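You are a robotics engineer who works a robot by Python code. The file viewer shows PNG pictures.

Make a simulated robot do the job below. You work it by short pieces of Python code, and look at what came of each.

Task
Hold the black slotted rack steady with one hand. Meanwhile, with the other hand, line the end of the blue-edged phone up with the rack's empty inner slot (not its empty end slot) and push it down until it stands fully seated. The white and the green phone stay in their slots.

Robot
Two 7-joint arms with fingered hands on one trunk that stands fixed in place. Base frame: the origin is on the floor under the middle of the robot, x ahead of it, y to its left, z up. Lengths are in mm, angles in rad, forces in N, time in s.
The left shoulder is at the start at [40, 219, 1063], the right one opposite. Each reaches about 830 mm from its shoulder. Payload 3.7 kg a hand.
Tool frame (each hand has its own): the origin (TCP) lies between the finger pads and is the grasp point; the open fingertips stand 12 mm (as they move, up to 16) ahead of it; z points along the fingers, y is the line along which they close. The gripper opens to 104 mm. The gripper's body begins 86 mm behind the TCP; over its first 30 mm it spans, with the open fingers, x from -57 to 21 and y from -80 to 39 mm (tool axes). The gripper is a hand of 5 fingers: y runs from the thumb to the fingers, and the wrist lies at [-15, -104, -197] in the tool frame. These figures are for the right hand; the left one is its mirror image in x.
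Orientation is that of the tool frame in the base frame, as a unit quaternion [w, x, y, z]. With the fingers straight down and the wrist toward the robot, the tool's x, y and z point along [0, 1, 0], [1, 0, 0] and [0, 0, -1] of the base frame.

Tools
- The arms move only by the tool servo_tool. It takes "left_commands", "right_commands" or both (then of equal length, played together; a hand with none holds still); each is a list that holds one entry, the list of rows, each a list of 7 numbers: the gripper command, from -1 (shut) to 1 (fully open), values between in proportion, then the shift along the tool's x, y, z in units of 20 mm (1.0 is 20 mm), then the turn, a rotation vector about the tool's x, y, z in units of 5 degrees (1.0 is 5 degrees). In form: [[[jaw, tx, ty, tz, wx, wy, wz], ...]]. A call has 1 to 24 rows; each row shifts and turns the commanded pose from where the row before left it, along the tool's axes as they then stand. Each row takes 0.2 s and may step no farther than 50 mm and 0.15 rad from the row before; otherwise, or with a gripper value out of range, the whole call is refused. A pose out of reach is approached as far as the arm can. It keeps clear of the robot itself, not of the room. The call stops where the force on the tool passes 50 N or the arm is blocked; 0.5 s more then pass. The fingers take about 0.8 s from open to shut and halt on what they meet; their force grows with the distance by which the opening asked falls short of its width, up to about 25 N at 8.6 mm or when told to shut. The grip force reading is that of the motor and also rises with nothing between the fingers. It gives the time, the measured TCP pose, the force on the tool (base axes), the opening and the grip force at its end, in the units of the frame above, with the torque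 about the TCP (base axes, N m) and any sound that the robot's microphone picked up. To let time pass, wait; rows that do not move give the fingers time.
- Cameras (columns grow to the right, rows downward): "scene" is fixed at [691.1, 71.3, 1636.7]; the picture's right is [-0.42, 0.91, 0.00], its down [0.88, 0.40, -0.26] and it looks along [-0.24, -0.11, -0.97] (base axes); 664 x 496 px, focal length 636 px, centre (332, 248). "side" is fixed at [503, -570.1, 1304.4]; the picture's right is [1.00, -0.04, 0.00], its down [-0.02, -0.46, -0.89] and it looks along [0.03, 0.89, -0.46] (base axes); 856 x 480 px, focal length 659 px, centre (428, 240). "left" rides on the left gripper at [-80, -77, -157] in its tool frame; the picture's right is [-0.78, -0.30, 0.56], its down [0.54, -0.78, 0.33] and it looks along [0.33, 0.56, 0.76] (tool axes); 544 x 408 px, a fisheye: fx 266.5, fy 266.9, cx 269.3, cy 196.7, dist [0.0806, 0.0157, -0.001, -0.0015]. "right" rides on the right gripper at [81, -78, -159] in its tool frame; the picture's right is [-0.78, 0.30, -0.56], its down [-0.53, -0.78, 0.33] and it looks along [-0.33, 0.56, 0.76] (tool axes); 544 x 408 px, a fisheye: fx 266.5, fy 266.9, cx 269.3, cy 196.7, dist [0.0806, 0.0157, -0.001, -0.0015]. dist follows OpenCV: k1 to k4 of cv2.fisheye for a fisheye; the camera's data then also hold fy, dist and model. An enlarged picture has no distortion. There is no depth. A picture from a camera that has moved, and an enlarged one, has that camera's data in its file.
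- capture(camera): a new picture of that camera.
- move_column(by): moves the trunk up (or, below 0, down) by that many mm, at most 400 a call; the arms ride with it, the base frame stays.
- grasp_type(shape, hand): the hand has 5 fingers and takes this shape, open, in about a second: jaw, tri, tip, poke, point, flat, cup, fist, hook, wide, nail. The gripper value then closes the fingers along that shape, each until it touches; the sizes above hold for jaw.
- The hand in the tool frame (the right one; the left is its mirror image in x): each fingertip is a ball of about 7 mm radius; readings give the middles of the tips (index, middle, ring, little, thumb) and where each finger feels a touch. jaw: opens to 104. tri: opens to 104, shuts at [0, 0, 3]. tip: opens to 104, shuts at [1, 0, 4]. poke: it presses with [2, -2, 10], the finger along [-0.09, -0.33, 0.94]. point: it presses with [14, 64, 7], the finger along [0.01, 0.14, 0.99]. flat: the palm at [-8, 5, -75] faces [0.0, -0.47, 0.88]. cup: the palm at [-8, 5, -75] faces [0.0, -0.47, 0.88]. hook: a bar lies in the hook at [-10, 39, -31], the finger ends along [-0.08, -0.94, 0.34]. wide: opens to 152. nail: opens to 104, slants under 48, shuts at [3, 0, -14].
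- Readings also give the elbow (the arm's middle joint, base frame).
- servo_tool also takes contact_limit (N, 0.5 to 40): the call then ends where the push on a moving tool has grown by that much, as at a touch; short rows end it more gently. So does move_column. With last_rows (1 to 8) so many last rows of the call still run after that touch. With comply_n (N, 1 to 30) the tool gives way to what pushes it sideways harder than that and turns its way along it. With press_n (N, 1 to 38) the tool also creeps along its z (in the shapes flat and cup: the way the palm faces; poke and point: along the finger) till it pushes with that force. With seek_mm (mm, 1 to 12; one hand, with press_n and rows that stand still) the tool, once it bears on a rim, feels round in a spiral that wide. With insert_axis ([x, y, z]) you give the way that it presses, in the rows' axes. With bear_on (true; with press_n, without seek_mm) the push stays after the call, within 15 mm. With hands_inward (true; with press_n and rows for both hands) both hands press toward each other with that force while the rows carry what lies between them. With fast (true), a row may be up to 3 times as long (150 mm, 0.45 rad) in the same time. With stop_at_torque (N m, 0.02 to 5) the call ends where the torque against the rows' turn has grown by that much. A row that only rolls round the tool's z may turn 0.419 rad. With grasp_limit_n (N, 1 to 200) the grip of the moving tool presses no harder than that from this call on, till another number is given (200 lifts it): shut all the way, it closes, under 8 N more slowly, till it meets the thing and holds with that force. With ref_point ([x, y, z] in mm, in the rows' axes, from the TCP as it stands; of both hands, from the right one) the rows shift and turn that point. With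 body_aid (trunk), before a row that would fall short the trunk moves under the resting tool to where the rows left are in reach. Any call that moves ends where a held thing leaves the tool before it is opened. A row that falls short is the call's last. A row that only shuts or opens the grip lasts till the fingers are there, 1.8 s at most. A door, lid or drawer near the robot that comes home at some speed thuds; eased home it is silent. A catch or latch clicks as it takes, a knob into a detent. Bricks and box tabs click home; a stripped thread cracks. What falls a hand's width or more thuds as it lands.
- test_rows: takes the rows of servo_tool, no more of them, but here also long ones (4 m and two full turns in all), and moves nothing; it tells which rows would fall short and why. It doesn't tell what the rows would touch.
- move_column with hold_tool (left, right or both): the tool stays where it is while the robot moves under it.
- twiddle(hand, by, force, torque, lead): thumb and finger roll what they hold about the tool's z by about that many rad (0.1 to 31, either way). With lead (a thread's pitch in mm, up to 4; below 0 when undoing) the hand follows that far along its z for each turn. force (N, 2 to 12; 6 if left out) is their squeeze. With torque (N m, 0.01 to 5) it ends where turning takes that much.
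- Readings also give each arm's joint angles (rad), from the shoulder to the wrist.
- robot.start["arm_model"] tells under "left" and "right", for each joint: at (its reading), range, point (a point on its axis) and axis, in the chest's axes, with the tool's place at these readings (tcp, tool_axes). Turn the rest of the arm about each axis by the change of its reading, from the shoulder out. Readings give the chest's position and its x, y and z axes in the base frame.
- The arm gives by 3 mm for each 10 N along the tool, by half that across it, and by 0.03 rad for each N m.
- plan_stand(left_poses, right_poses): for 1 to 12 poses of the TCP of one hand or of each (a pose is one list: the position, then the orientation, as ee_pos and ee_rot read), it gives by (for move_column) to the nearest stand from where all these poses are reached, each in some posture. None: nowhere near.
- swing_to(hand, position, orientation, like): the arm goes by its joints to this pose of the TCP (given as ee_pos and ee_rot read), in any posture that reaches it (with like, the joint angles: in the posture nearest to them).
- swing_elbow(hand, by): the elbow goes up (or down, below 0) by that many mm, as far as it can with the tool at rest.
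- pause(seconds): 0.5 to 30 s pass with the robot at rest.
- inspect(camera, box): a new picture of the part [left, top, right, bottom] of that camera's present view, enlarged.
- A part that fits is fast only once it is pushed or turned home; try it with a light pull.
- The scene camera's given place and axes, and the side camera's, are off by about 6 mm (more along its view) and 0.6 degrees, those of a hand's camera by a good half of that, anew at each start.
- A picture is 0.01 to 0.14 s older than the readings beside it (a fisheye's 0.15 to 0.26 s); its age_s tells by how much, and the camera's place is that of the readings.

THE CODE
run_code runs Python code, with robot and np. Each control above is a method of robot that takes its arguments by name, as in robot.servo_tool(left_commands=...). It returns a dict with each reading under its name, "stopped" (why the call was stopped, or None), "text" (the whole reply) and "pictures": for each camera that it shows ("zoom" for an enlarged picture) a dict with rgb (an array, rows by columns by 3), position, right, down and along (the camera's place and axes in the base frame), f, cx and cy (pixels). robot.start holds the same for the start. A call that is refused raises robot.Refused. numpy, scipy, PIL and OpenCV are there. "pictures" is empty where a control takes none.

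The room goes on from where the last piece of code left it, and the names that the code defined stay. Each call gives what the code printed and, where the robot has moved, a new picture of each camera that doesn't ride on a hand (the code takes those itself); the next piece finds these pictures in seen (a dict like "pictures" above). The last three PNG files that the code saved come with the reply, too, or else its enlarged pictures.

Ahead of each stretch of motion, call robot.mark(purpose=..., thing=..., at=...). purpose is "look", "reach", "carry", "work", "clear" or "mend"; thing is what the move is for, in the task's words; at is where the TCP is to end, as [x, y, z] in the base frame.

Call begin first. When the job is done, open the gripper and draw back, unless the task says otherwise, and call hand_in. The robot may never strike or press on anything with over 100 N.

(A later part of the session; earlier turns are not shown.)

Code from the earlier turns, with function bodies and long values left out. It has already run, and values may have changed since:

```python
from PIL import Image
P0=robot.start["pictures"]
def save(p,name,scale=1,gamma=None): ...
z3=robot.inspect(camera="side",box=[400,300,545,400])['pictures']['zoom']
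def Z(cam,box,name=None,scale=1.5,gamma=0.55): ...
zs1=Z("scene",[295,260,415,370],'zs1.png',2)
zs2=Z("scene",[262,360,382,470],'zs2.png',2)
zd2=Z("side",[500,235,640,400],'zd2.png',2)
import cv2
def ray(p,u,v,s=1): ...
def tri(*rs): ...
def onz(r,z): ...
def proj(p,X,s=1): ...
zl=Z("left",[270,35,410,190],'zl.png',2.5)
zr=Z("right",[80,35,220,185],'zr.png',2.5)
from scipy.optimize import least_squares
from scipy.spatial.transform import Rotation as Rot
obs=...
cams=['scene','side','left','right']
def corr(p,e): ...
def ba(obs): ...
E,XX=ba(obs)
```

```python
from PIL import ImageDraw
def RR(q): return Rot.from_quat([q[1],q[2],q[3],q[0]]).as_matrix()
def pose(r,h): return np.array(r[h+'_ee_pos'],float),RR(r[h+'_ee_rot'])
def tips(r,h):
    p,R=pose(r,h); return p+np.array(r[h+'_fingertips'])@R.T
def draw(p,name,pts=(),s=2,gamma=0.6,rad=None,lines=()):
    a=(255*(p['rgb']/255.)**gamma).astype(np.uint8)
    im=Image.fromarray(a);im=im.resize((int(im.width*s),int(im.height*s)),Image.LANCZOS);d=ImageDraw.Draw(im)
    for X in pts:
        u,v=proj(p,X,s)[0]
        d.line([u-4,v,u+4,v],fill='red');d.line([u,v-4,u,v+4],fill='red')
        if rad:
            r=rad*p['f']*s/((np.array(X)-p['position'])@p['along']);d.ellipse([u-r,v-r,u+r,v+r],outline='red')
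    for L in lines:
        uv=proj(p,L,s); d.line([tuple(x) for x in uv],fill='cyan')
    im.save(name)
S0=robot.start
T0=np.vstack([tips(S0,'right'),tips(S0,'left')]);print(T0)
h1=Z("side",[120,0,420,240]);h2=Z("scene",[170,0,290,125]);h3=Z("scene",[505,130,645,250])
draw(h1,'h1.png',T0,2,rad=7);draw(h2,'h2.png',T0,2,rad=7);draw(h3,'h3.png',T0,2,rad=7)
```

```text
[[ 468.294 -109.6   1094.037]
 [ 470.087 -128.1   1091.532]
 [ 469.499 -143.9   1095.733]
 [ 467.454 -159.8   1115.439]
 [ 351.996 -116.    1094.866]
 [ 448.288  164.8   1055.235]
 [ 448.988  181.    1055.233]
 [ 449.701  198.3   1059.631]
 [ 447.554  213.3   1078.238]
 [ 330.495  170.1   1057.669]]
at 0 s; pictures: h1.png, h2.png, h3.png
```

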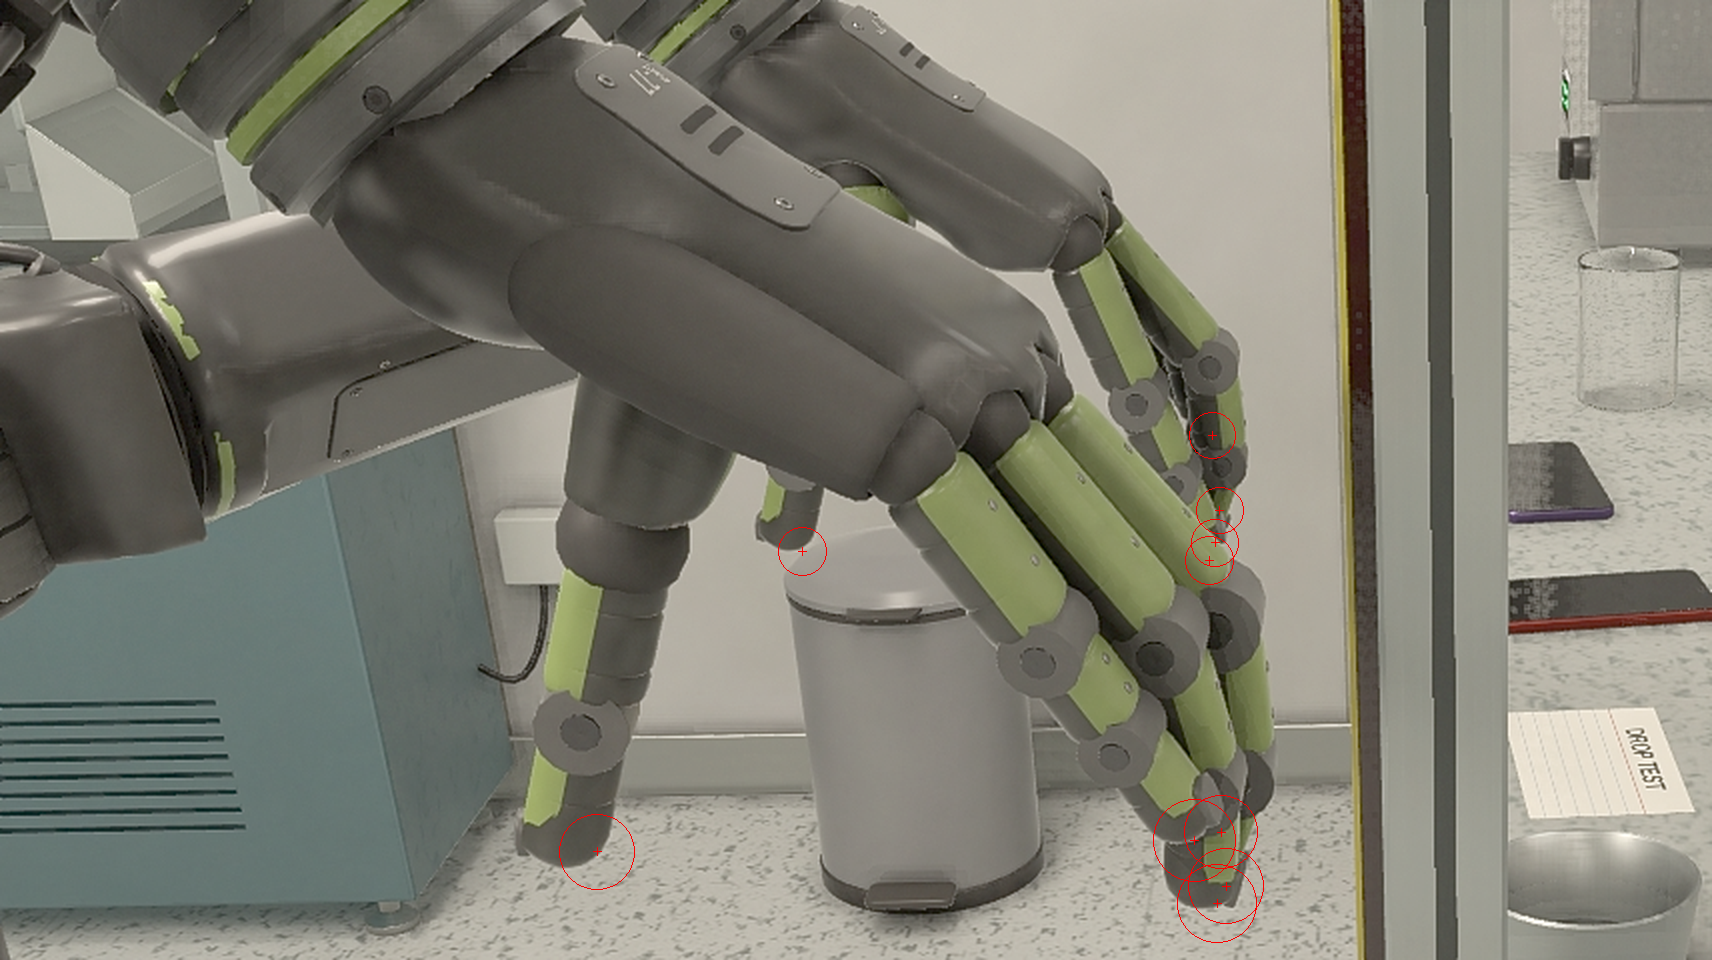

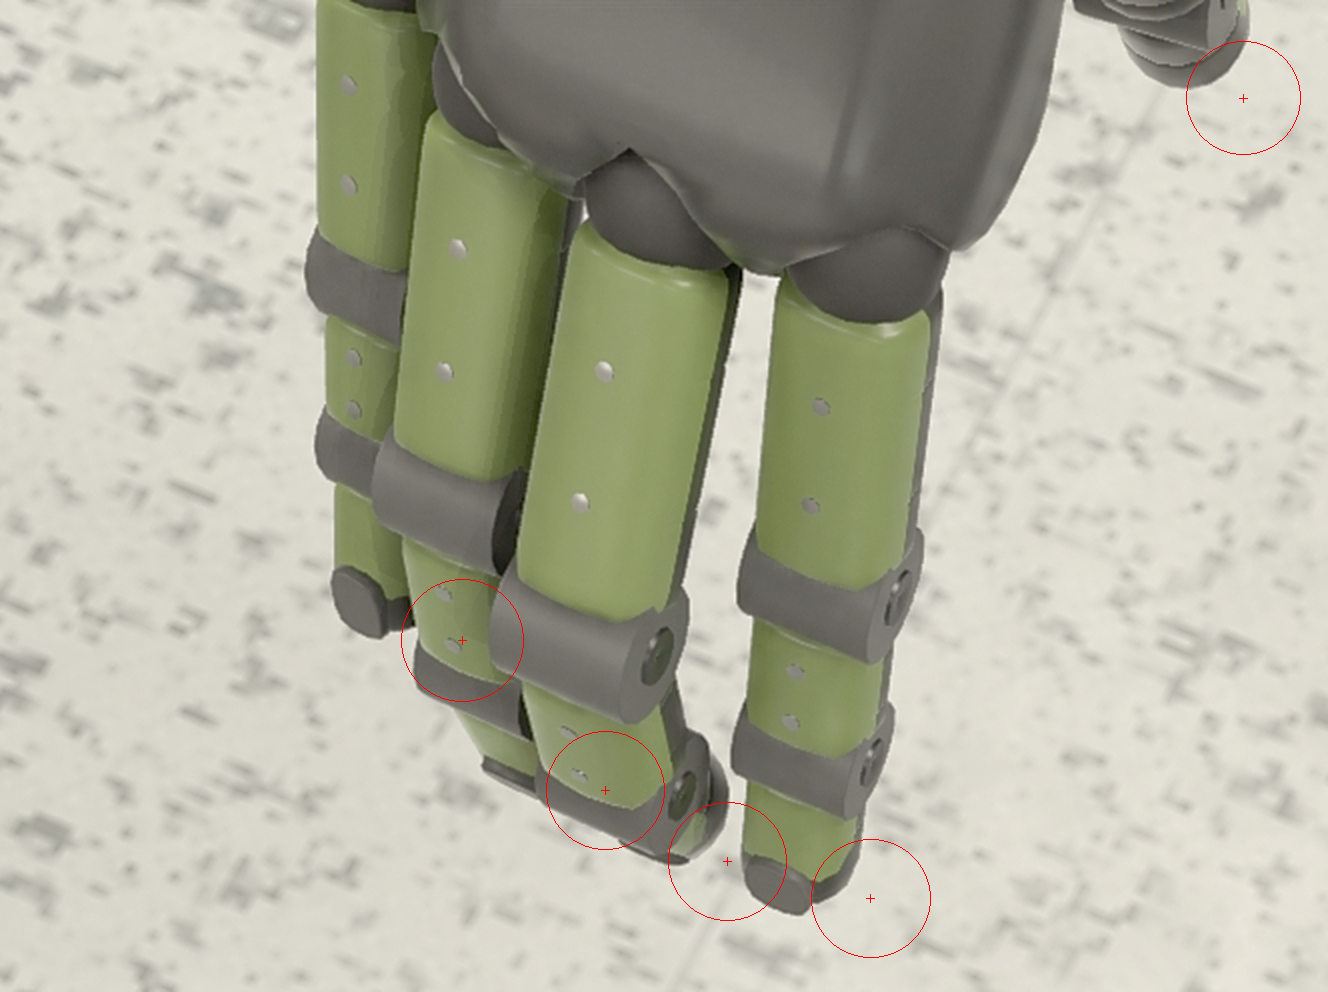

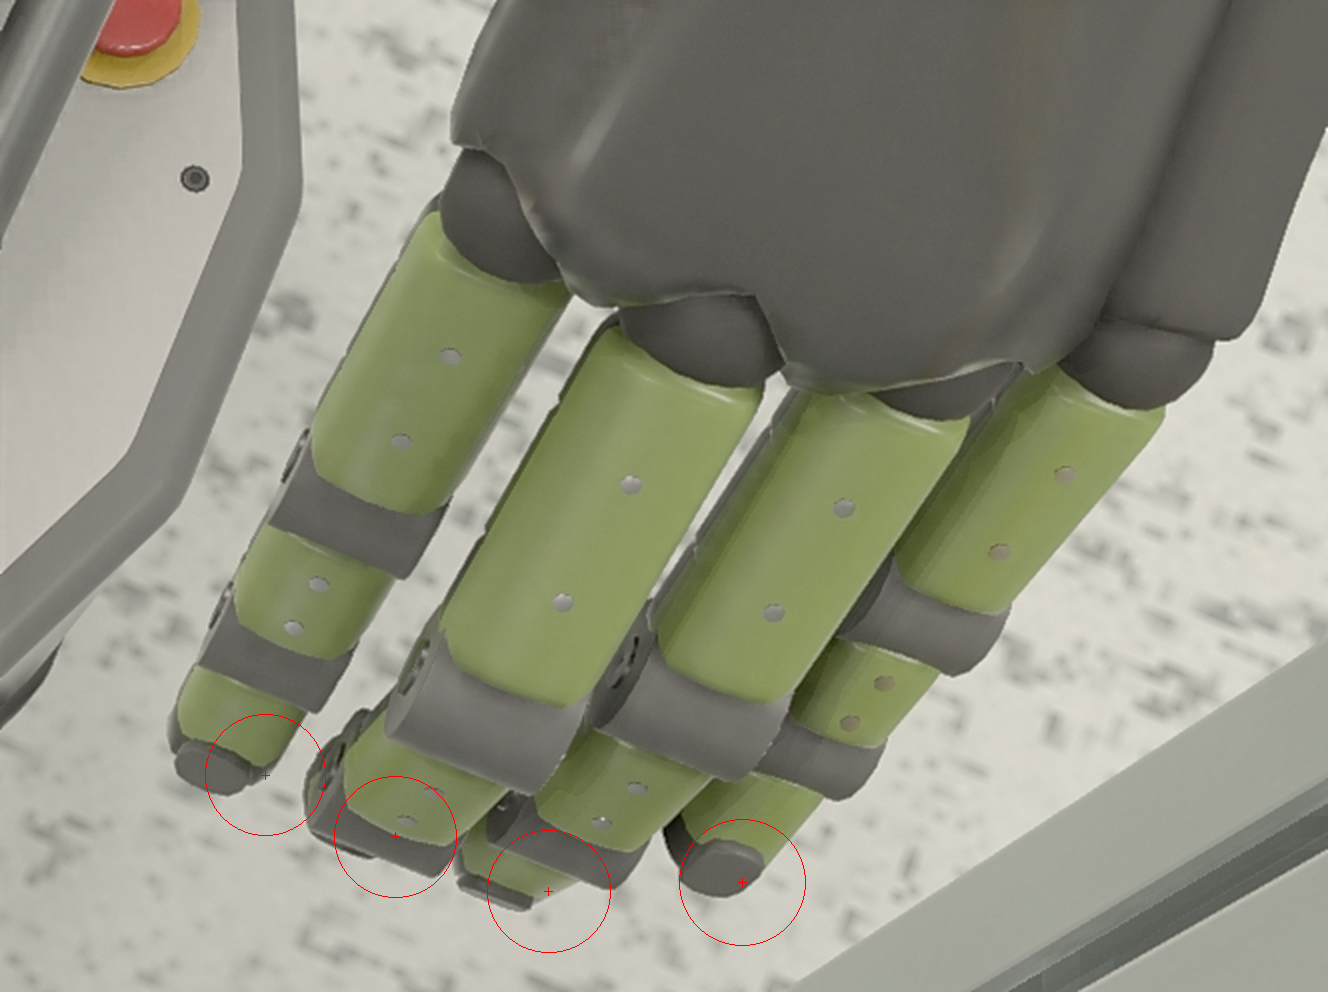

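```python
h4=Z("right",[205,150,345,350]);h5=Z("left",[195,150,335,350])
draw(h4,'h4.png',T0[:5],2,rad=7);draw(h5,'h5.png',T0[5:],2,rad=7)
zb=Z("side",[540,238,620,300],'zb.png',1.5)
```

```text
at 0 s; pictures: h4.png, h5.png, zb.png
```

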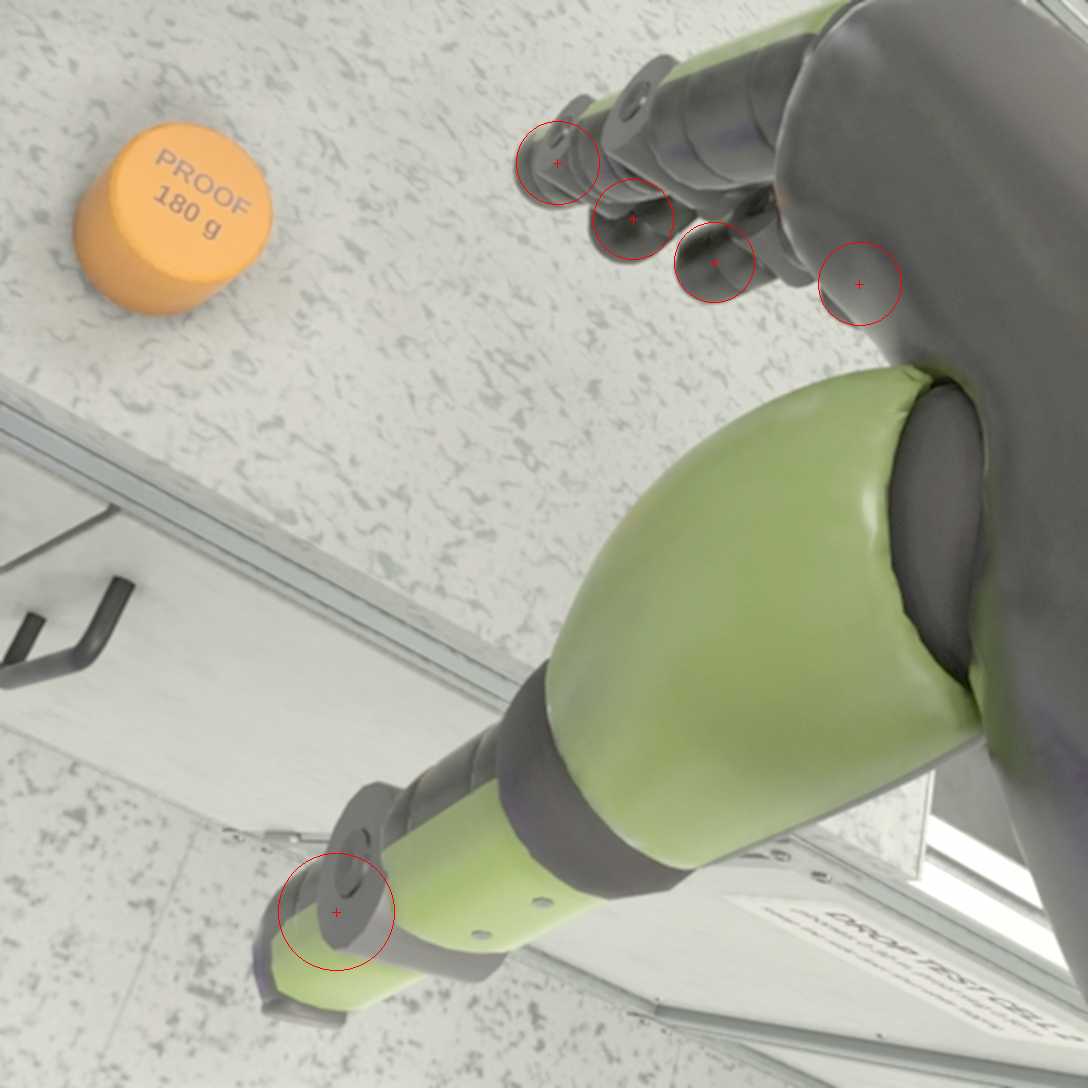

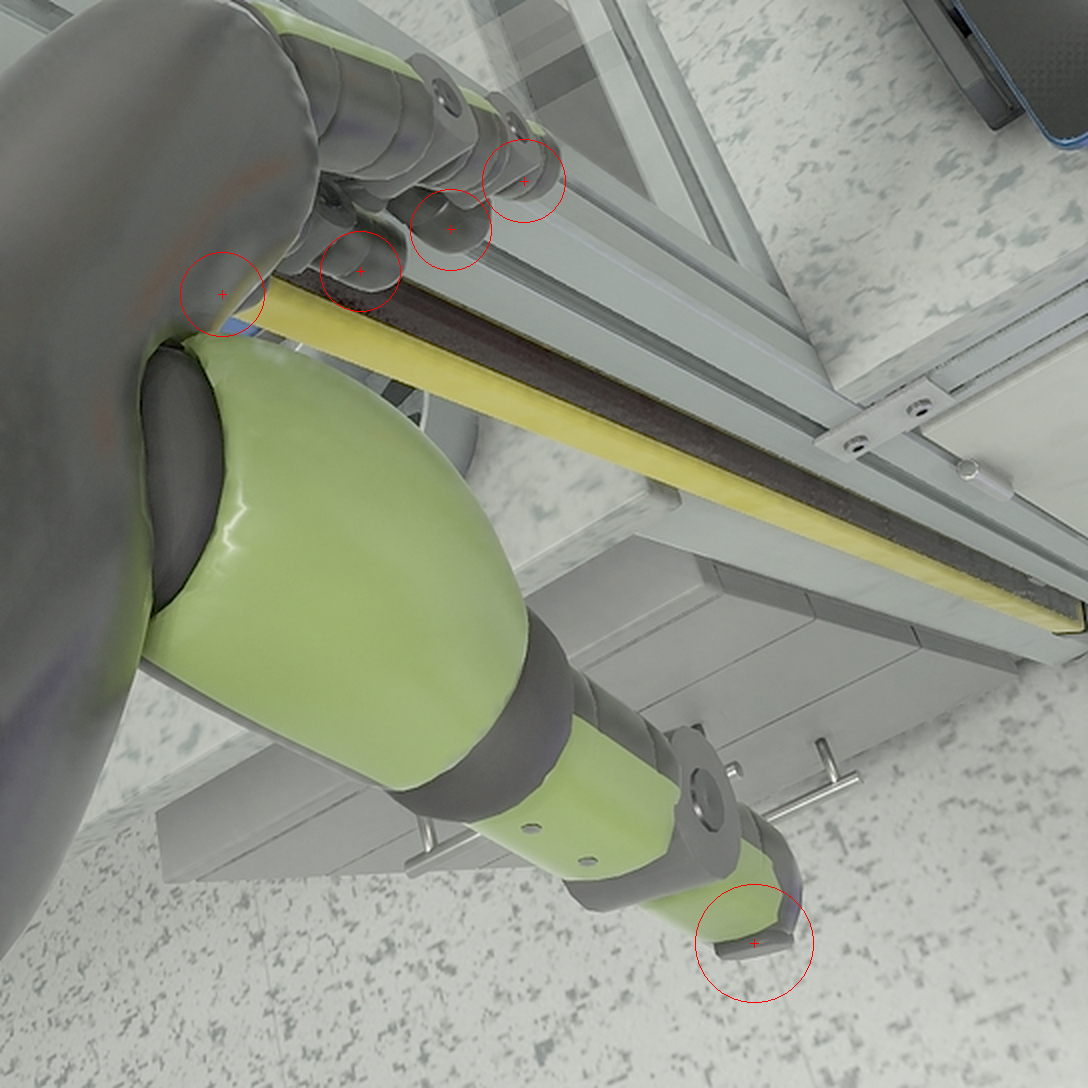

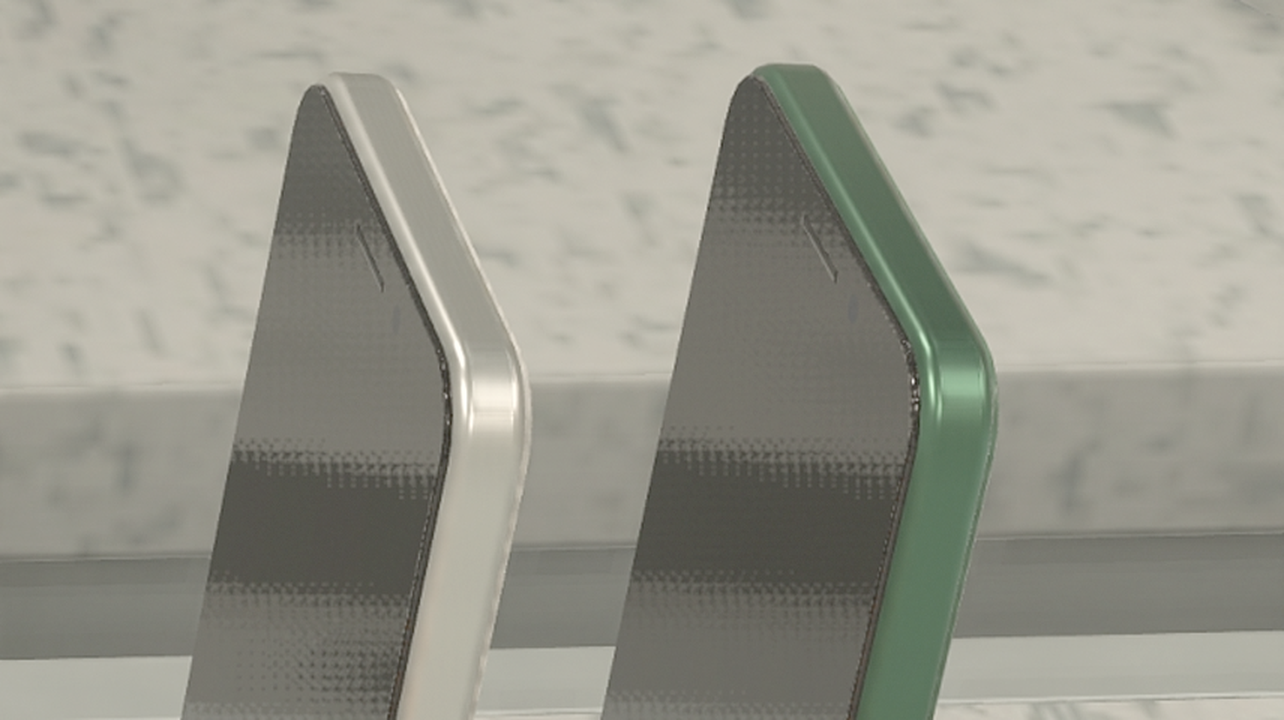

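```python
known=[('side',h1,568,828,2,T0[4]),('side',h1,786,524,2,T0[9]),('side',h1,1172,810,2,T0[3]),('side',h1,1200,872,2,T0[1]),
('scene',h2,803,850,2,T0[0]),('scene',h2,1185,25,2,T0[4]),('scene',h2,385,583,2,T0[3]),('scene',h3,228,738,2,T0[5]),('scene',h3,722,838,2,T0[8]),
('right',h4,556,166,2,T0[0]),('right',h4,631,221,2,T0[1]),('right',h4,714,264,2,T0[2]),('right',h4,318,945,2,T0[4]),
('left',h5,520,162,2,T0[5]),('left',h5,450,213,2,T0[6]),('left',h5,364,254,2,T0[7]),('left',h5,738,878,2,T0[9])]
obs.pop('wspk',None)
def ba(obs,known,sk=1.2):
    keys=list(obs)
    X0=np.array([tri(*[ray(p,u,w,s) for c,p,u,w,s in obs[k]])[0] for k in keys])
    def f(x):
        E=x[:24].reshape(4,6);X=x[24:].reshape(-1,3);r=[]
        for i,c in enumerate(cams):
            s=1 if i<2 else .55
            r+=list(E[i,:3]/(4*s))+list(E[i,3:]/(0.007*s))
        for j,k in enumerate(keys):
            for c,p,u,w,s in obs[k]:
                o,d=ray(corr(p,E[cams.index(c)]),u,w,s)
                r+=list(np.cross(X[j]-o,d)/0.5)
        for c,p,u,w,s,Xk in known:
            o,d=ray(corr(p,E[cams.index(c)]),u,w,s)
            r+=list(np.cross(Xk-o,d)/sk)
        zz=X[:4,2]; r+=list((zz-zz.mean())/0.3)
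        return np.array(r)
    so=least_squares(f,np.r_[np.zeros(24),X0.ravel()],x_scale=np.r_[np.tile([1,1,1,.002,.002,.002],4),np.ones(X0.size)])
    cov=np.linalg.inv(so.jac.T@so.jac)
    print('cost',so.cost,'sd',np.sqrt(np.diag(cov))[24:27])
    print((so.fun[-4-3*len(known):-4].reshape(-1,3)*sk).round(1).tolist())
    return dict(zip(cams,so.x[:24].reshape(4,6))),dict(zip(keys,so.x[24:].reshape(-1,3)))
E,XX=ba(obs,known)
for k in E: print(k,E[k])
for k in XX: print(k,XX[k].round(1))
def C(c,p): return corr(p,E[c])
zt=np.mean([XX[k][2] for k in 'ABCD']); ztab=XX['Abot'][2]
print('table edge',onz(ray(C('side',z3),138,28,1.5),ztab),onz(ray(C('side',z3),143,550,1.5),ztab),onz(ray(C('scene',zs1),600,20,2),ztab),onz(ray(C('scene',zs1),1300,325,2),ztab))
print('post base',onz(ray(C('side',z3),150,24,1.5),ztab),onz(ray(C('side',z3),350,20,1.5),ztab))
for n,(u,v) in dict(s1n=(472,430),s1f=(425,520),s2n=(338,722),s2f=(296,808),s1nL=(962,652),s1fL=(922,736),s2nL=(836,946)).items(): print(n,onz(ray(C('scene',zs1),u,v,2),zt))
for n,(u,v) in dict(s2fL=(1093,131),s3n=(500,122),s3nL=(998,350),s4n=(361,417),s4nL=(864,654),s4fL=(828,740)).items(): print(n,onz(ray(C('scene',zs2),u,v,2),zt))
zp=XX['spk'][2]
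for u,v in [(635,130),(300,860),(1070,330),(800,960),(760,92),(1020,210)]: print('phone edge',onz(ray(C('scene',zs1),u,v,2),zp-1))
for u,v in [(640,126),(900,248)]: print('phone far edge',onz(ray(C('scene',zs2),u,v,2),zp-1))
```

```text
cost 33.824748154790704 sd [0.821 0.71  1.465]
[[-0.2, 0.2, 0.6], [0.9, 0.2, 0.1], [0.6, 0.2, 0.4], [-2.1, 0.6, 1.5], [-0.1, -0.7, 0.3], [0.0, 0.4, -0.1], [-0.3, -0.2, 0.2], [-0.2, -1.5, -0.2], [0.6, -0.3, -0.3], [-0.3, -0.3, -0.1], [-0.0, -0.5, 0.3], [-0.1, -0.6, 0.3], [0.1, 1.4, -0.7], [0.4, -0.8, -0.0], [0.4, -0.2, 0.3], [0.1, 0.2, 0.2], [-0.3, -1.5, -0.8]]
scene [-4.475  1.369 -7.606  0.007 -0.008 -0.005]
side [ 2.564  4.862 -4.726 -0.006  0.002 -0.001]
left [-6.257 -0.505  3.366 -0.004 -0.004  0.005]
right [ 2.691 -1.05  -1.516 -0.003  0.002  0.002]
A [551.   13.5 834.8]
B [550.8 107.7 834.9]
C [729.3  13.3 834.6]
D [729.2 107.9 834.7]
spk [644.   60.4 843.7]
cam [644.2  48.6 843.8]
Abot [551.1  13.3 800.9]
logger [889.6 165.  806.6]
disp [887.4 157.4 842.8]
table edge [497.7 196.2 800.9] [498.1  42.5 800.9] [498.3  13.5 800.9] [497.8 125.5 800.9]
post base [500.  197.5 800.9] [538.2 197.4 800.9]
s1n [567.2  23.6 834.7]
s1f [581.4  22.9 834.7]
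s2n [611.8  23.5 834.7]
s2f [624.9  23.2 834.7]
s1nL [567.4  98.1 834.7]
s1fL [580.3  97.7 834.7]
s2nL [611.4  98.2 834.7]
s2fL [624.4  97.8 834.7]
s3n [656.6  23.8 834.7]
s3nL [656.2  97.7 834.7]
s4n [699.6  23.3 834.7]
s4nL [699.7  97.4 834.7]
s4fL [711.6  97.5 834.7]
phone edge [520.3  27.4 842.7]
phone edge [631.6  27.1 842.7]
phone edge [521.2  94.  842.7]
phone edge [615.9  94.3 842.7]
phone edge [508.   41.2 842.7]
phone edge [508.5  81.  842.7]
phone far edge [649.6  41.7 842.7]
phone far edge [649.8  80.2 842.7]
at 0 s; pictures: none, as the robot has not moved
```

```python
from scipy.spatial.transform import Slerp
def ony(r,y):
    o,d=r; return (o+d*(y-o[1])/d[1]).round(1)
sd=C('side',zd2)
print('white edge', [ony(ray(sd,u,v,2),27) for u,v in [(819,250),(723,715),(853,250),(759,715)]])
print('green edge', [ony(ray(sd,u,v,2),27) for u,v in [(1049,250),(945,715)]])
print('white top',tri(ray(C('scene',zs2),680,330,2),ray(sd,806,120,2)))
print('blue side',[ony(ray(C('side',z3),u,v,1.5),27) for u,v in [(300,392),(300,429),(1000,373),(1000,410)]])
hh=C('side',h1); pR,RRr=pose(S0,'right')
for n,u,v,y in [('th ip',581,733,-124),('th mcp',623,555,-116),('mid pip',1220,630,-136),('mid dip',1243,785,-135),('ring pip',1155,657,-153),('lit pip',1037,660,-170),('lit dip',1113,757,-168),('ring mcp',995,425,-148)]:
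    print(n,(RRr.T@(ony(ray(hh,u,v,2),y)-pR)).round(0))
def Rr(pitch):  # right hand: z forward and down by pitch, y up/forward
    a=np.radians(pitch);z=np.array([np.cos(a),0,-np.sin(a)]);y=np.array([np.sin(a),0,np.cos(a)])
    return np.stack([np.cross(y,z),y,z],1)
def Rl(phi):
    a=np.radians(phi);z=np.array([np.cos(a),0,-np.sin(a)]);y=np.array([0,-1.,0])
    return np.stack([np.cross(y,z),y,z],1)
def quat(R):
    q=Rot.from_matrix(R).as_quat();return [q[3],q[0],q[1],q[2]]
def rows_from(p,R,path):
    out=[]
    for p2,R2,g in path:
        t=R.T@(np.array(p2)-p)/20;w=Rot.from_matrix(R.T@R2).as_rotvec()/np.radians(5)
        out.append([float(np.clip(g,-1,1))]+[float(x) for x in t]+[float(x) for x in w]);p,R=np.array(p2,float),R2
    return out
def ease(t): return 0.5*t+0.5*(3*t*t-2*t**3)
def bez(P,t):
    P=[np.array(x,float) for x in P]
    while len(P)>1: P=[a*(1-t)+b*t for a,b in zip(P,P[1:])]
    return P[0]
def seg(P,R0,R1,g0,g1,n,rt=lambda s:s,gt=lambda s:s):
    sl=Slerp([0,1],Rot.from_matrix([R0,R1]));o=[]
    for i in range(1,n+1):
        s=ease(i/n);o.append((bez(P,s),sl(float(np.clip(rt(s),0,1))).as_matrix(),g0+(g1-g0)*float(np.clip(gt(s),0,1))))
    return o
def G(w,m=104): return 2*w/m-1
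pR,RRr=pose(S0,'right');pL,RLl=pose(S0,'left')
pathR=seg([pR,[425,0,900],[470,66,849]],RRr,Rr(10),1,G(26),18)
pathL=seg([pL,[390,260,1010],[405,275,900]],RLl,Rl(35),1,1,18)
rR=rows_from(pR,RRr,pathR);rL=rows_from(pL,RLl,pathL)
print(np.abs(np.array(rR)).max(0),np.abs(np.array(rL)).max(0))
print(robot.test_rows(left_commands=[rL],right_commands=[rR])['text'])
fullR=pathR[2::3]+[([527,66,839],Rr(10),-1),([530,66,930],Rr(35),-1),([600,66,1000],Rr(90),-1),([618,66,935],Rr(96),-1)]
fullL=pathL[2::3]+[pathL[-1],([440,90,890],Rl(35),1),([520,60.6,850],Rl(35),1),([561,60.6,820],Rl(35),1)]
print(robot.test_rows(right_commands=[rows_from(pR,RRr,fullR)])['text'])
print(robot.test_rows(left_commands=[rows_from(pL,RLl,fullL)])['text'])
```

```text
white edge [array([670.1,  27. , 940. ]), array([661.3,  27. , 835. ]), array([676.3,  27. , 939.8]), array([668.3,  27. , 834.8])]
green edge [array([712.3,  27. , 939. ]), array([704.9,  27. , 833.7])]
white top (array([673.9,  59.7, 948.7]), [0.1, 0.1])
blue side [array([523.3,  27. , 843.8]), array([523.2,  27. , 836.7]), array([632.4,  27. , 844.3]), array([632.9,  27. , 837.1])]
th ip [ -8. -51. -20.]
th mcp [  0. -41. -51.]
mid pip [-20.  64. -43.]
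mid dip [-19.  67. -13.]
ring pip [-37.  54. -45.]
lit pip [-54.  37. -51.]
lit dip [-52.  48. -33.]
ring mcp [-32.  31. -83.]
[0.952 0.66  0.371 0.989 1.111 0.    0.   ] [1.    0.387 0.313 0.587 0.596 0.596 1.141]
right hand would fall short: row 13, 14, 15, 16, 17, 18 (row 13: the arm would meet the robot's body; short by 11.0 mm and 0.052 rad; another posture of the arm reaches the last pose; with body_aid the robot looks for a place from which the rows are in reach)
left fingertips at the last pose, as now bent (base frame): [[404.0, 217.0, 896.0], [415.0, 216.0, 909.0], [421.0, 215.0, 925.0], [414.0, 218.0, 948.0], [407.0, 334.0, 901.0]]
right fingertips at the last pose, as now bent (base frame): [[482.0, 71.0, 907.0], [483.0, 54.0, 908.0], [479.0, 37.0, 908.0], [460.0, 22.0, 910.0], [461.0, 65.0, 792.0]]
right hand would fall short: row 5, 6, 7, 8 (row 5: joint 2, 6 at its end (1 is at the shoulder); short by 38.0 mm and 0.227 rad; another posture of the arm reaches the last pose; with body_aid the robot looks for a place from which the rows are in reach)
right fingertips at the last pose, as now bent (base frame): [[674.0, 71.0, 928.0], [675.0, 54.0, 927.0], [676.0, 37.0, 931.0], [675.0, 22.0, 950.0], [558.0, 65.0, 941.0]]
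left hand would fall short: row 4 (row 4: joint 4 at its end (1 is at the shoulder); short by 27.0 mm and 0.244 rad; another posture of the arm reaches the last pose; with body_aid the robot looks for a place from which the rows are in reach)
left fingertips at the last pose, as now bent (base frame): [[560.0, 3.0, 816.0], [571.0, 2.0, 829.0], [577.0, 1.0, 845.0], [570.0, 4.0, 869.0], [563.0, 120.0, 821.0]]
at 0 s; pictures: scene, side
```

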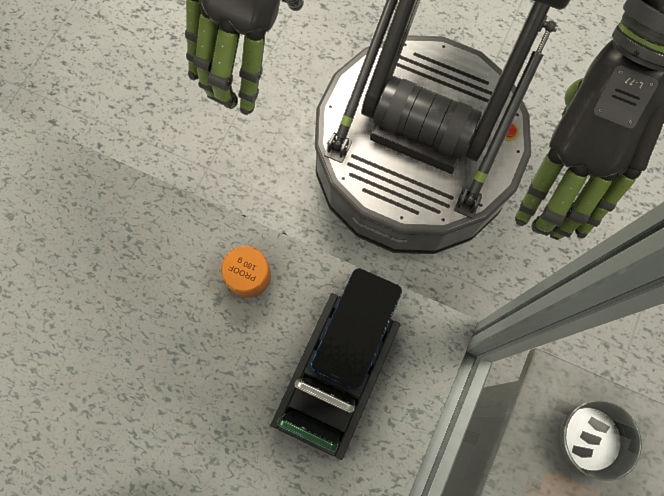

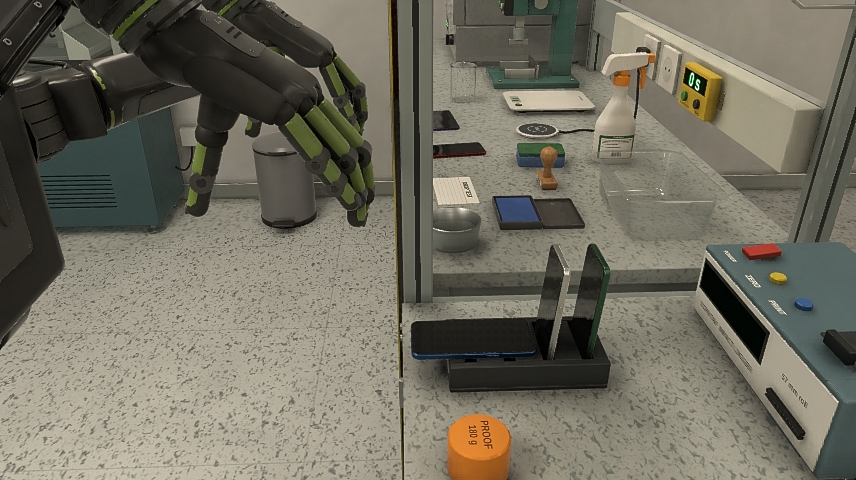

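```python
AM=S0['arm_model'];chest0=np.array(S0['chest position']);CA=np.array(S0['chest axes']).T
def fk(h,q,chest=chest0):
    m=AM[h];R=np.eye(3);t=np.zeros(3);pts=[];ax=[]
    for i in range(7):
        a=np.array(m['axis'][i]);c=np.array(m['point'][i])
        pts.append(R@c+t);ax.append(R@a)
        Ri=Rot.from_rotvec(a/np.linalg.norm(a)*(q[i]-m['at'][i])).as_matrix()
        t=R@(c-Ri@c)+t;R=R@Ri
    p=R@np.array(m['tcp'])+t;Rt=R@np.array(m['tool_axes']).T
    return CA@p+chest,CA@Rt,np.array(pts)@CA.T+chest
print(fk('right',AM['right']['at']))
def ik(h,p,R,q0,chest=chest0,w=0.5,elb=None):
    lo,hi=np.array(AM[h]['range']).T
    def f(q):
        a,B,P=fk(h,q,chest)
        r=np.r_[a-p,300*Rot.from_matrix(B@R.T).as_rotvec(),w*(q-q0)]
        if elb is not None: r=np.r_[r,0.02*(P[3]-elb)]
        return r
    s=least_squares(f,np.clip(q0,lo+1e-3,hi-1e-3),bounds=(lo,hi))
    return s.x,np.linalg.norm(s.fun[:6])
rng=np.random.default_rng(0)
def sols(h,p,R,chest=chest0,n=25):
    lo,hi=np.array(AM[h]['range']).T;o=[]
    for i in range(n):
        q,e=ik(h,np.array(p,float),R,rng.uniform(lo,hi),chest,w=0.05)
        if e<1: o.append(q)
    o.sort(key=lambda q:(np.sign(q[5]),fk(h,q,chest)[2][3][2]))
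    for q in o: print(q.round(2),'elbow',fk(h,q,chest)[2][3].round(0),'wrist',fk(h,q,chest)[2][5].round(0))
sols('right',[527,66,839],Rr(10))
print();sols('right',[618,66,940],Rr(90))
print(robot.plan_stand(right_poses=[[470,66,849]+quat(Rr(10)),[527,66,839]+quat(Rr(10)),[530,66,930]+quat(Rr(35)),[600,66,1000]+quat(Rr(90)),[618,66,935]+quat(Rr(92))],left_poses=[[520,60,850]+quat(Rl(35)),[561,60,820]+quat(Rl(35))])['text'])
```

```text
(array([ 408.527, -117.471, 1097.265]), array([[ 0.001,  1.   ,  0.   ],
       [ 1.   , -0.001,  0.   ],
       [ 0.   ,  0.   , -1.   ]]), array([[  39.971, -150.908, 1062.591],
       [  39.957, -219.408, 1062.612],
       [ 107.191, -278.511, 1095.036],
       [ 271.887, -401.418, 1181.442],
       [ 293.065, -318.709, 1224.988],
       [ 304.   , -132.491, 1294.517],
       [ 337.138, -132.51 , 1250.57 ]]))
[ 0.08 -0.26 -0.62  1.45 -2.36 -0.71  2.01] elbow [  80. -125.  762.] wrist [315.  51. 770.]
[ 0.02 -0.36 -0.51  1.45 -2.61 -0.64  2.16] elbow [ 62. -99. 769.] wrist [315.  51. 770.]
[ 0.63  0.09 -1.41  1.45 -1.43 -1.38  1.75] elbow [ 230. -228.  808.] wrist [315.  51. 770.]
[ 0.91  0.08 -1.77  1.45 -1.12 -1.66  1.84] elbow [ 288. -226.  863.] wrist [315.  51. 770.]
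[ 1.29 -0.11 -2.3   1.45 -0.53 -2.01  2.17] elbow [ 338. -169.  963.] wrist [315.  51. 770.]
[ 1.29 -0.11 -2.3   1.45 -0.53 -2.01  2.17] elbow [ 338. -169.  963.] wrist [315.  51. 770.]
[ 0.04 -0.32 -0.55  1.45  0.63  0.66 -1.04] elbow [  69. -110.  766.] wrist [315.  51. 770.]
[ 0.01 -0.37 -0.5   1.45  0.51  0.63 -0.96] elbow [ 61. -97. 770.] wrist [315.  51. 770.]
[ 0.37 -0.   -1.07  1.45  1.39  1.09 -1.38] elbow [ 165. -201.  771.] wrist [315.  51. 770.]
[-0.01 -0.4  -0.46  1.45  0.41  0.61 -0.9 ] elbow [ 56. -87. 774.] wrist [315.  51. 770.]
[ 1.26 -0.09 -2.26  1.45  2.56  1.99 -1.01] elbow [ 336. -176.  955.] wrist [315.  51. 770.]

[ 1.19 -0.4  -0.34  1.03 -0.14 -1.68  0.49] elbow [315. -89. 972.] wrist [ 514.   51. 1137.]
[ 1.24 -0.29 -0.55  1.03  0.09 -1.68  0.62] elbow [ 330. -118.  982.] wrist [ 514.   51. 1137.]
[ 1.72 -0.02 -1.56  1.03  1.13 -1.34  1.1 ] elbow [ 353. -193. 1111.] wrist [ 514.   51. 1137.]
[ 1.83 -0.03 -1.77  1.03  1.32 -1.23  1.14] elbow [ 347. -190. 1141.] wrist [ 514.   51. 1137.]
[ 1.86 -0.04 -1.82  1.03  1.37 -1.2   1.15] elbow [ 344. -189. 1149.] wrist [ 514.   51. 1137.]
[ 1.94 -0.06 -1.97  1.03  1.52 -1.11  1.16] elbow [ 337. -181. 1169.] wrist [ 514.   51. 1137.]
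[ 2.03 -0.11 -2.15  1.03  1.7  -1.    1.16] elbow [ 326. -168. 1191.] wrist [ 514.   51. 1137.]
[ 1.9  -0.05 -1.9   1.03 -1.7   1.15 -1.98] elbow [ 341. -185. 1160.] wrist [ 514.   51. 1137.]
[ 1.92 -0.05 -1.93  1.03 -1.66  1.13 -1.98] elbow [ 339. -183. 1164.] wrist [ 514.   51. 1137.]
by: 0.0
at 0 s; pictures: scene, side
```

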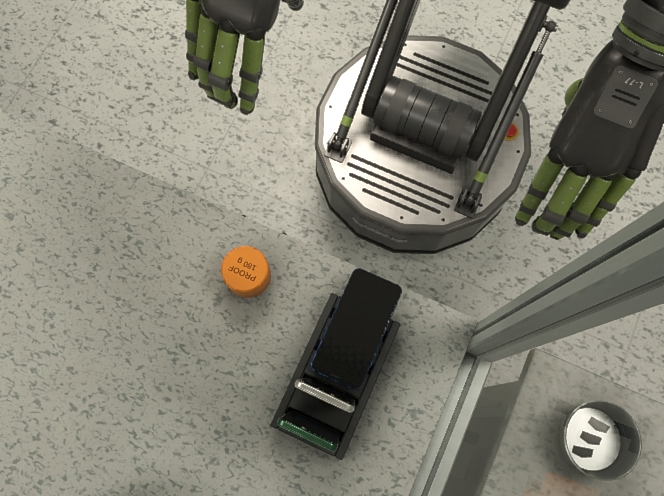

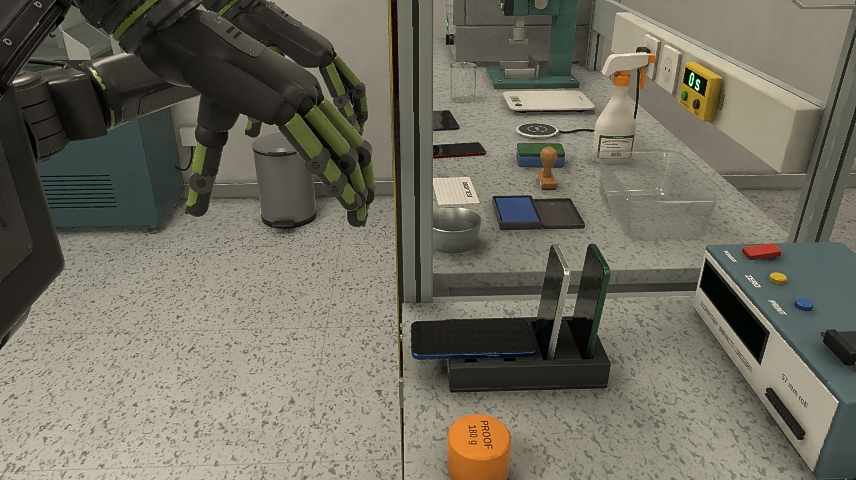

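```python
def Rk(phi):
    a=np.radians(phi);z=np.array([np.cos(a),0,-np.sin(a)]);y=np.array([0,1.,0])
    return np.stack([np.cross(y,z),y,z],1)
sols('left',[527,56,839],Rr(10),n=14);print();sols('left',[618,56,940],Rr(90),n=14);print();sols('right',[561,60,820],Rk(42),n=14)
pathL=seg([pL,[430,110,900],[475,56,848]],RLl,Rr(10),1,G(26),16)
print(robot.test_rows(left_commands=[rows_from(pL,RLl,pathL)])['text'])
fullL=pathL+[([527,56,839],Rr(10),-1),([525,56,880],Rr(15),-1),([530,56,930],Rr(35),-1),([560,56,980],Rr(60),-1),([600,56,1000],Rr(90),-1),([618,56,935],Rr(94),-1)]
print(robot.test_rows(left_commands=[rows_from(pL,RLl,fullL)])['text'])
pathR=seg([pR,[440,-60,930],[525,60,853]],RRr,Rk(42),1,1,16)+[([561,60,820],Rk(42),1)]
print(robot.test_rows(right_commands=[rows_from(pR,RRr,pathR)])['text'])
```

```text
[ 0.18  0.24 -0.8   1.73 -1.81 -0.86  1.86] elbow [109. 280. 759.] wrist [315.  71. 770.]
[-0.13 -0.39 -0.13  1.73  2.86 -0.41  3.  ] elbow [ 22.  95. 770.] wrist [315.  71. 770.]
[-0.06 -0.14 -0.36  1.73  0.57  0.45 -0.82] elbow [ 39. 169. 749.] wrist [315.  71. 770.]
[-0.12 -0.33 -0.19  1.73 -0.05  0.4  -0.32] elbow [ 24. 114. 763.] wrist [315.  71. 770.]
[-0.13 -0.4  -0.12  1.73 -0.31  0.41 -0.12] elbow [ 22.  93. 771.] wrist [315.  71. 770.]
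[-0.13 -0.4  -0.12  1.73 -0.31  0.41 -0.12] elbow [ 22.  93. 771.] wrist [315.  71. 770.]
[ 0.48  0.42 -1.22  1.73  1.64  1.22 -1.32] elbow [184. 332. 803.] wrist [315.  71. 770.]

[ 1.07 -0.19 -0.25  1.35 -0.07 -1.81  0.29] elbow [322. 154. 931.] wrist [ 514.   71. 1137.]
[ 1.05 -0.4   0.03  1.35 -0.39 -1.76  0.06] elbow [303.  96. 934.] wrist [ 514.   71. 1137.]
[ 1.1  -0.11 -0.36  1.35  0.06 -1.81  0.38] elbow [329. 178. 936.] wrist [ 514.   71. 1137.]
[ 1.13 -0.03 -0.47  1.35  0.19 -1.8   0.48] elbow [334. 200. 944.] wrist [ 514.   71. 1137.]
[ 1.37  0.24 -0.98  1.35  0.7  -1.63  0.83] elbow [ 348.  278. 1011.] wrist [ 514.   71. 1137.]
[ 1.05 -0.33 -0.07  1.35  2.86  1.78 -3.  ] elbow [310. 116. 931.] wrist [ 514.   70. 1137.]
[ 2.05  0.26 -2.1   1.35 -1.62  0.98 -2.  ] elbow [ 321.  284. 1197.] wrist [ 514.   71. 1137.]
[ 2.22  0.12 -2.42  1.35 -1.32  0.75 -2.03] elbow [ 301.  244. 1242.] wrist [ 514.   71. 1137.]
[ 2.28  0.04 -2.57  1.35 -1.14  0.64 -2.08] elbow [ 291.  221. 1257.] wrist [ 514.   71. 1137.]

[ 0.54 -0.1  -0.48  1.7   0.39 -1.22 -1.24] elbow [ 218. -178.  803.] wrist [424. -44. 963.]
[ 0.76  0.18 -0.84  1.7   0.54 -1.05 -0.87] elbow [ 267. -262.  844.] wrist [424. -44. 963.]
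[ 1.04  0.34 -1.21  1.7   0.62 -0.87 -0.53] elbow [ 306. -308.  913.] wrist [424. -44. 963.]
[ 1.65  0.32 -2.    1.7   0.46 -0.51  0.34] elbow [ 346. -302. 1080.] wrist [424. -44. 963.]
[ 1.94  0.11 -2.41  1.7   0.01 -0.42  1.17] elbow [ 341. -242. 1164.] wrist [424. -44. 963.]
[ 0.47 -0.28 -0.31  1.7  -2.86  1.29  1.69] elbow [ 194. -125.  801.] wrist [424. -44. 963.]
[ 0.47 -0.28 -0.31  1.7  -2.86  1.29  1.69] elbow [ 194. -125.  801.] wrist [424. -44. 963.]
[ 0.67  0.09 -0.7   1.7  -2.65  1.12  2.14] elbow [ 249. -234.  824.] wrist [424. -44. 963.]
[ 1.55  0.36 -1.86  1.7  -2.61  0.57 -3.  ] elbow [ 343. -313. 1049.] wrist [424. -44. 963.]
left hand would fall short: row 5, 6, 7, 8, 9, 10, 11, 12, 13, 14, 15, 16 (row 5: joint 4 at its end (1 is at the shoulder); short by 7.0 mm and 0.035 rad; another posture of the arm reaches the last pose; with body_aid the robot looks for a place from which the rows are in reach)
left fingertips at the last pose, as now bent (base frame): [[488.0, 50.0, 907.0], [489.0, 67.0, 908.0], [485.0, 84.0, 909.0], [466.0, 99.0, 910.0], [467.0, 56.0, 792.0]]
left hand would fall short: row 5, 6, 7, 8, 9, 10, 11, 12, 13, 14, 15, 16, 17 (row 5: joint 4 at its end (1 is at the shoulder); short by 7.0 mm and 0.035 rad; another posture of the arm reaches the last pose; with body_aid the robot looks for a place from which the rows are in reach)
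left fingertips at the last pose, as now bent (base frame): [[675.0, 50.0, 931.0], [676.0, 67.0, 930.0], [678.0, 84.0, 934.0], [676.0, 99.0, 953.0], [559.0, 56.0, 940.0]]
every row is in reach
right fingertips at the last pose, as now bent (base frame): [[558.0, 117.0, 815.0], [570.0, 118.0, 827.0], [579.0, 118.0, 842.0], [575.0, 116.0, 866.0], [562.0, 0.0, 820.0]]
at 0 s; pictures: scene, side
```

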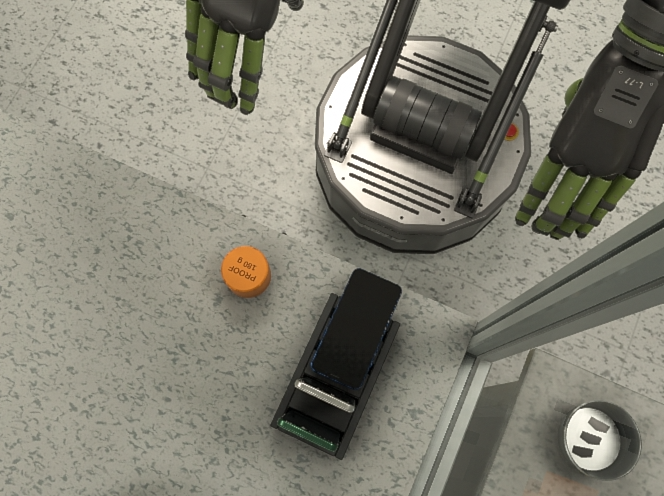

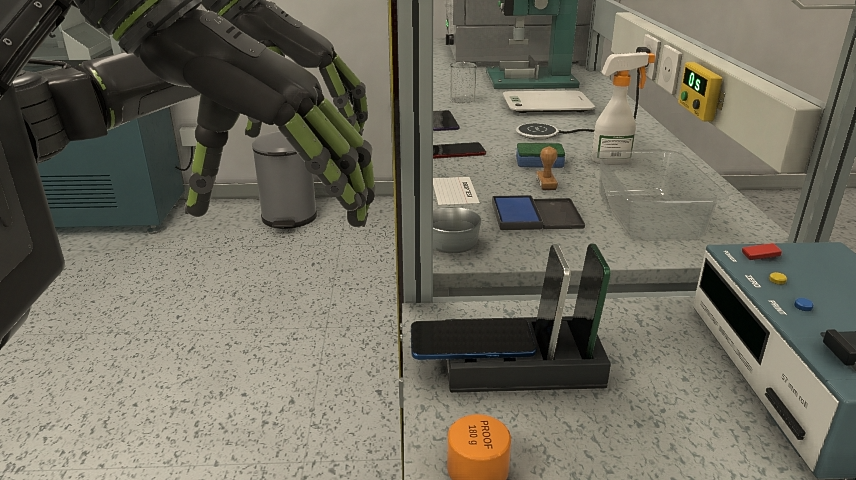

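```python
WL=np.array([15,-104,-197.]);sh=np.array([40,219,1063.])
def info(path):
    for p,R,g in path: print(p.round(0) if hasattr(p,'round') else p,'pitch',round(np.degrees(np.arctan2(-R[2,2],R[0,2]))),'wrist',(p+R@WL).round(0),round(np.linalg.norm(p+R@WL-sh)))
for P,rt in [([pL,[430,50,1000],[500,50,900],[482,56,848]],lambda s:s),([pL,[440,60,980],[490,56,880],[482,56,848]],lambda s:s**1.4)]:
    pathL=seg(P,RLl,Rr(10),1,G(26),18,rt=rt)
    info(pathL)
    print(robot.test_rows(left_commands=[rows_from(pL,RLl,pathL)])['text'])
```

```text
[ 394.  159. 1054.] pitch 88 wrist [ 282.  174. 1246.] 307
[ 399.  146. 1046.] pitch 84 wrist [ 276.  161. 1232.] 296
[ 406.  132. 1036.] pitch 81 wrist [ 271.  147. 1214.] 285
[ 413.  118. 1025.] pitch 76 wrist [ 265.  133. 1192.] 273
[ 421.  104. 1012.] pitch 71 wrist [ 260.  119. 1166.] 263
[430.  92. 998.] pitch 66 wrist [ 256.  107. 1137.] 255
[440.  81. 983.] pitch 61 wrist [ 253.   96. 1105.] 250
[449.  73. 967.] pitch 56 wrist [ 252.   88. 1071.] 249
[458.  66. 951.] pitch 50 wrist [ 252.   81. 1035.] 254
[466.  61. 935.] pitch 45 wrist [252.  76. 999.] 264
[473.  57. 919.] pitch 39 wrist [254.  72. 963.] 278
[478.  55. 905.] pitch 34 wrist [256.  70. 928.] 295
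[482.  54. 891.] pitch 29 wrist [259.  69. 894.] 314
[484.  54. 879.] pitch 24 wrist [262.  69. 864.] 334
[485.  54. 869.] pitch 20 wrist [264.  69. 837.] 352
[485.  55. 860.] pitch 16 wrist [267.  70. 814.] 368
[483.  55. 853.] pitch 13 wrist [269.  70. 795.] 383
[482.  56. 848.] pitch 10 wrist [270.  71. 780.] 394
every row is in reach
left fingertips at the last pose, as now bent (base frame): [[495.0, 50.0, 907.0], [496.0, 67.0, 908.0], [493.0, 84.0, 909.0], [473.0, 99.0, 910.0], [474.0, 56.0, 792.0]]
[ 395.  160. 1052.] pitch 90 wrist [ 289.  175. 1248.] 313
[ 401.  148. 1042.] pitch 88 wrist [ 291.  163. 1235.] 309
[ 408.  135. 1030.] pitch 86 wrist [ 291.  150. 1219.] 303
[ 416.  122. 1016.] pitch 83 wrist [ 289.  137. 1200.] 296
[ 424.  109. 1002.] pitch 80 wrist [ 287.  124. 1177.] 288
[433.  98. 986.] pitch 76 wrist [ 283.  113. 1151.] 279
[442.  87. 969.] pitch 71 wrist [ 279.  102. 1121.] 272
[450.  79. 952.] pitch 66 wrist [ 274.   94. 1089.] 266
[458.  72. 936.] pitch 60 wrist [ 269.   87. 1054.] 264
[465.  66. 920.] pitch 54 wrist [ 264.   81. 1017.] 267
[471.  62. 905.] pitch 47 wrist [261.  77. 980.] 275
[475.  60. 892.] pitch 41 wrist [259.  75. 943.] 288
[479.  58. 880.] pitch 35 wrist [258.  73. 908.] 305
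[481.  57. 870.] pitch 29 wrist [258.  72. 874.] 324
[482.  56. 862.] pitch 23 wrist [260.  71. 844.] 344
[483.  56. 856.] pitch 18 wrist [263.  71. 818.] 363
[483.  56. 851.] pitch 14 wrist [267.  71. 797.] 380
[482.  56. 848.] pitch 10 wrist [270.  71. 780.] 394
every row is in reach
left fingertips at the last pose, as now bent (base frame): [[495.0, 50.0, 907.0], [496.0, 67.0, 907.0], [492.0, 84.0, 909.0], [473.0, 99.0, 909.0], [474.0, 56.0, 792.0]]
at 0 s; pictures: scene, side
```

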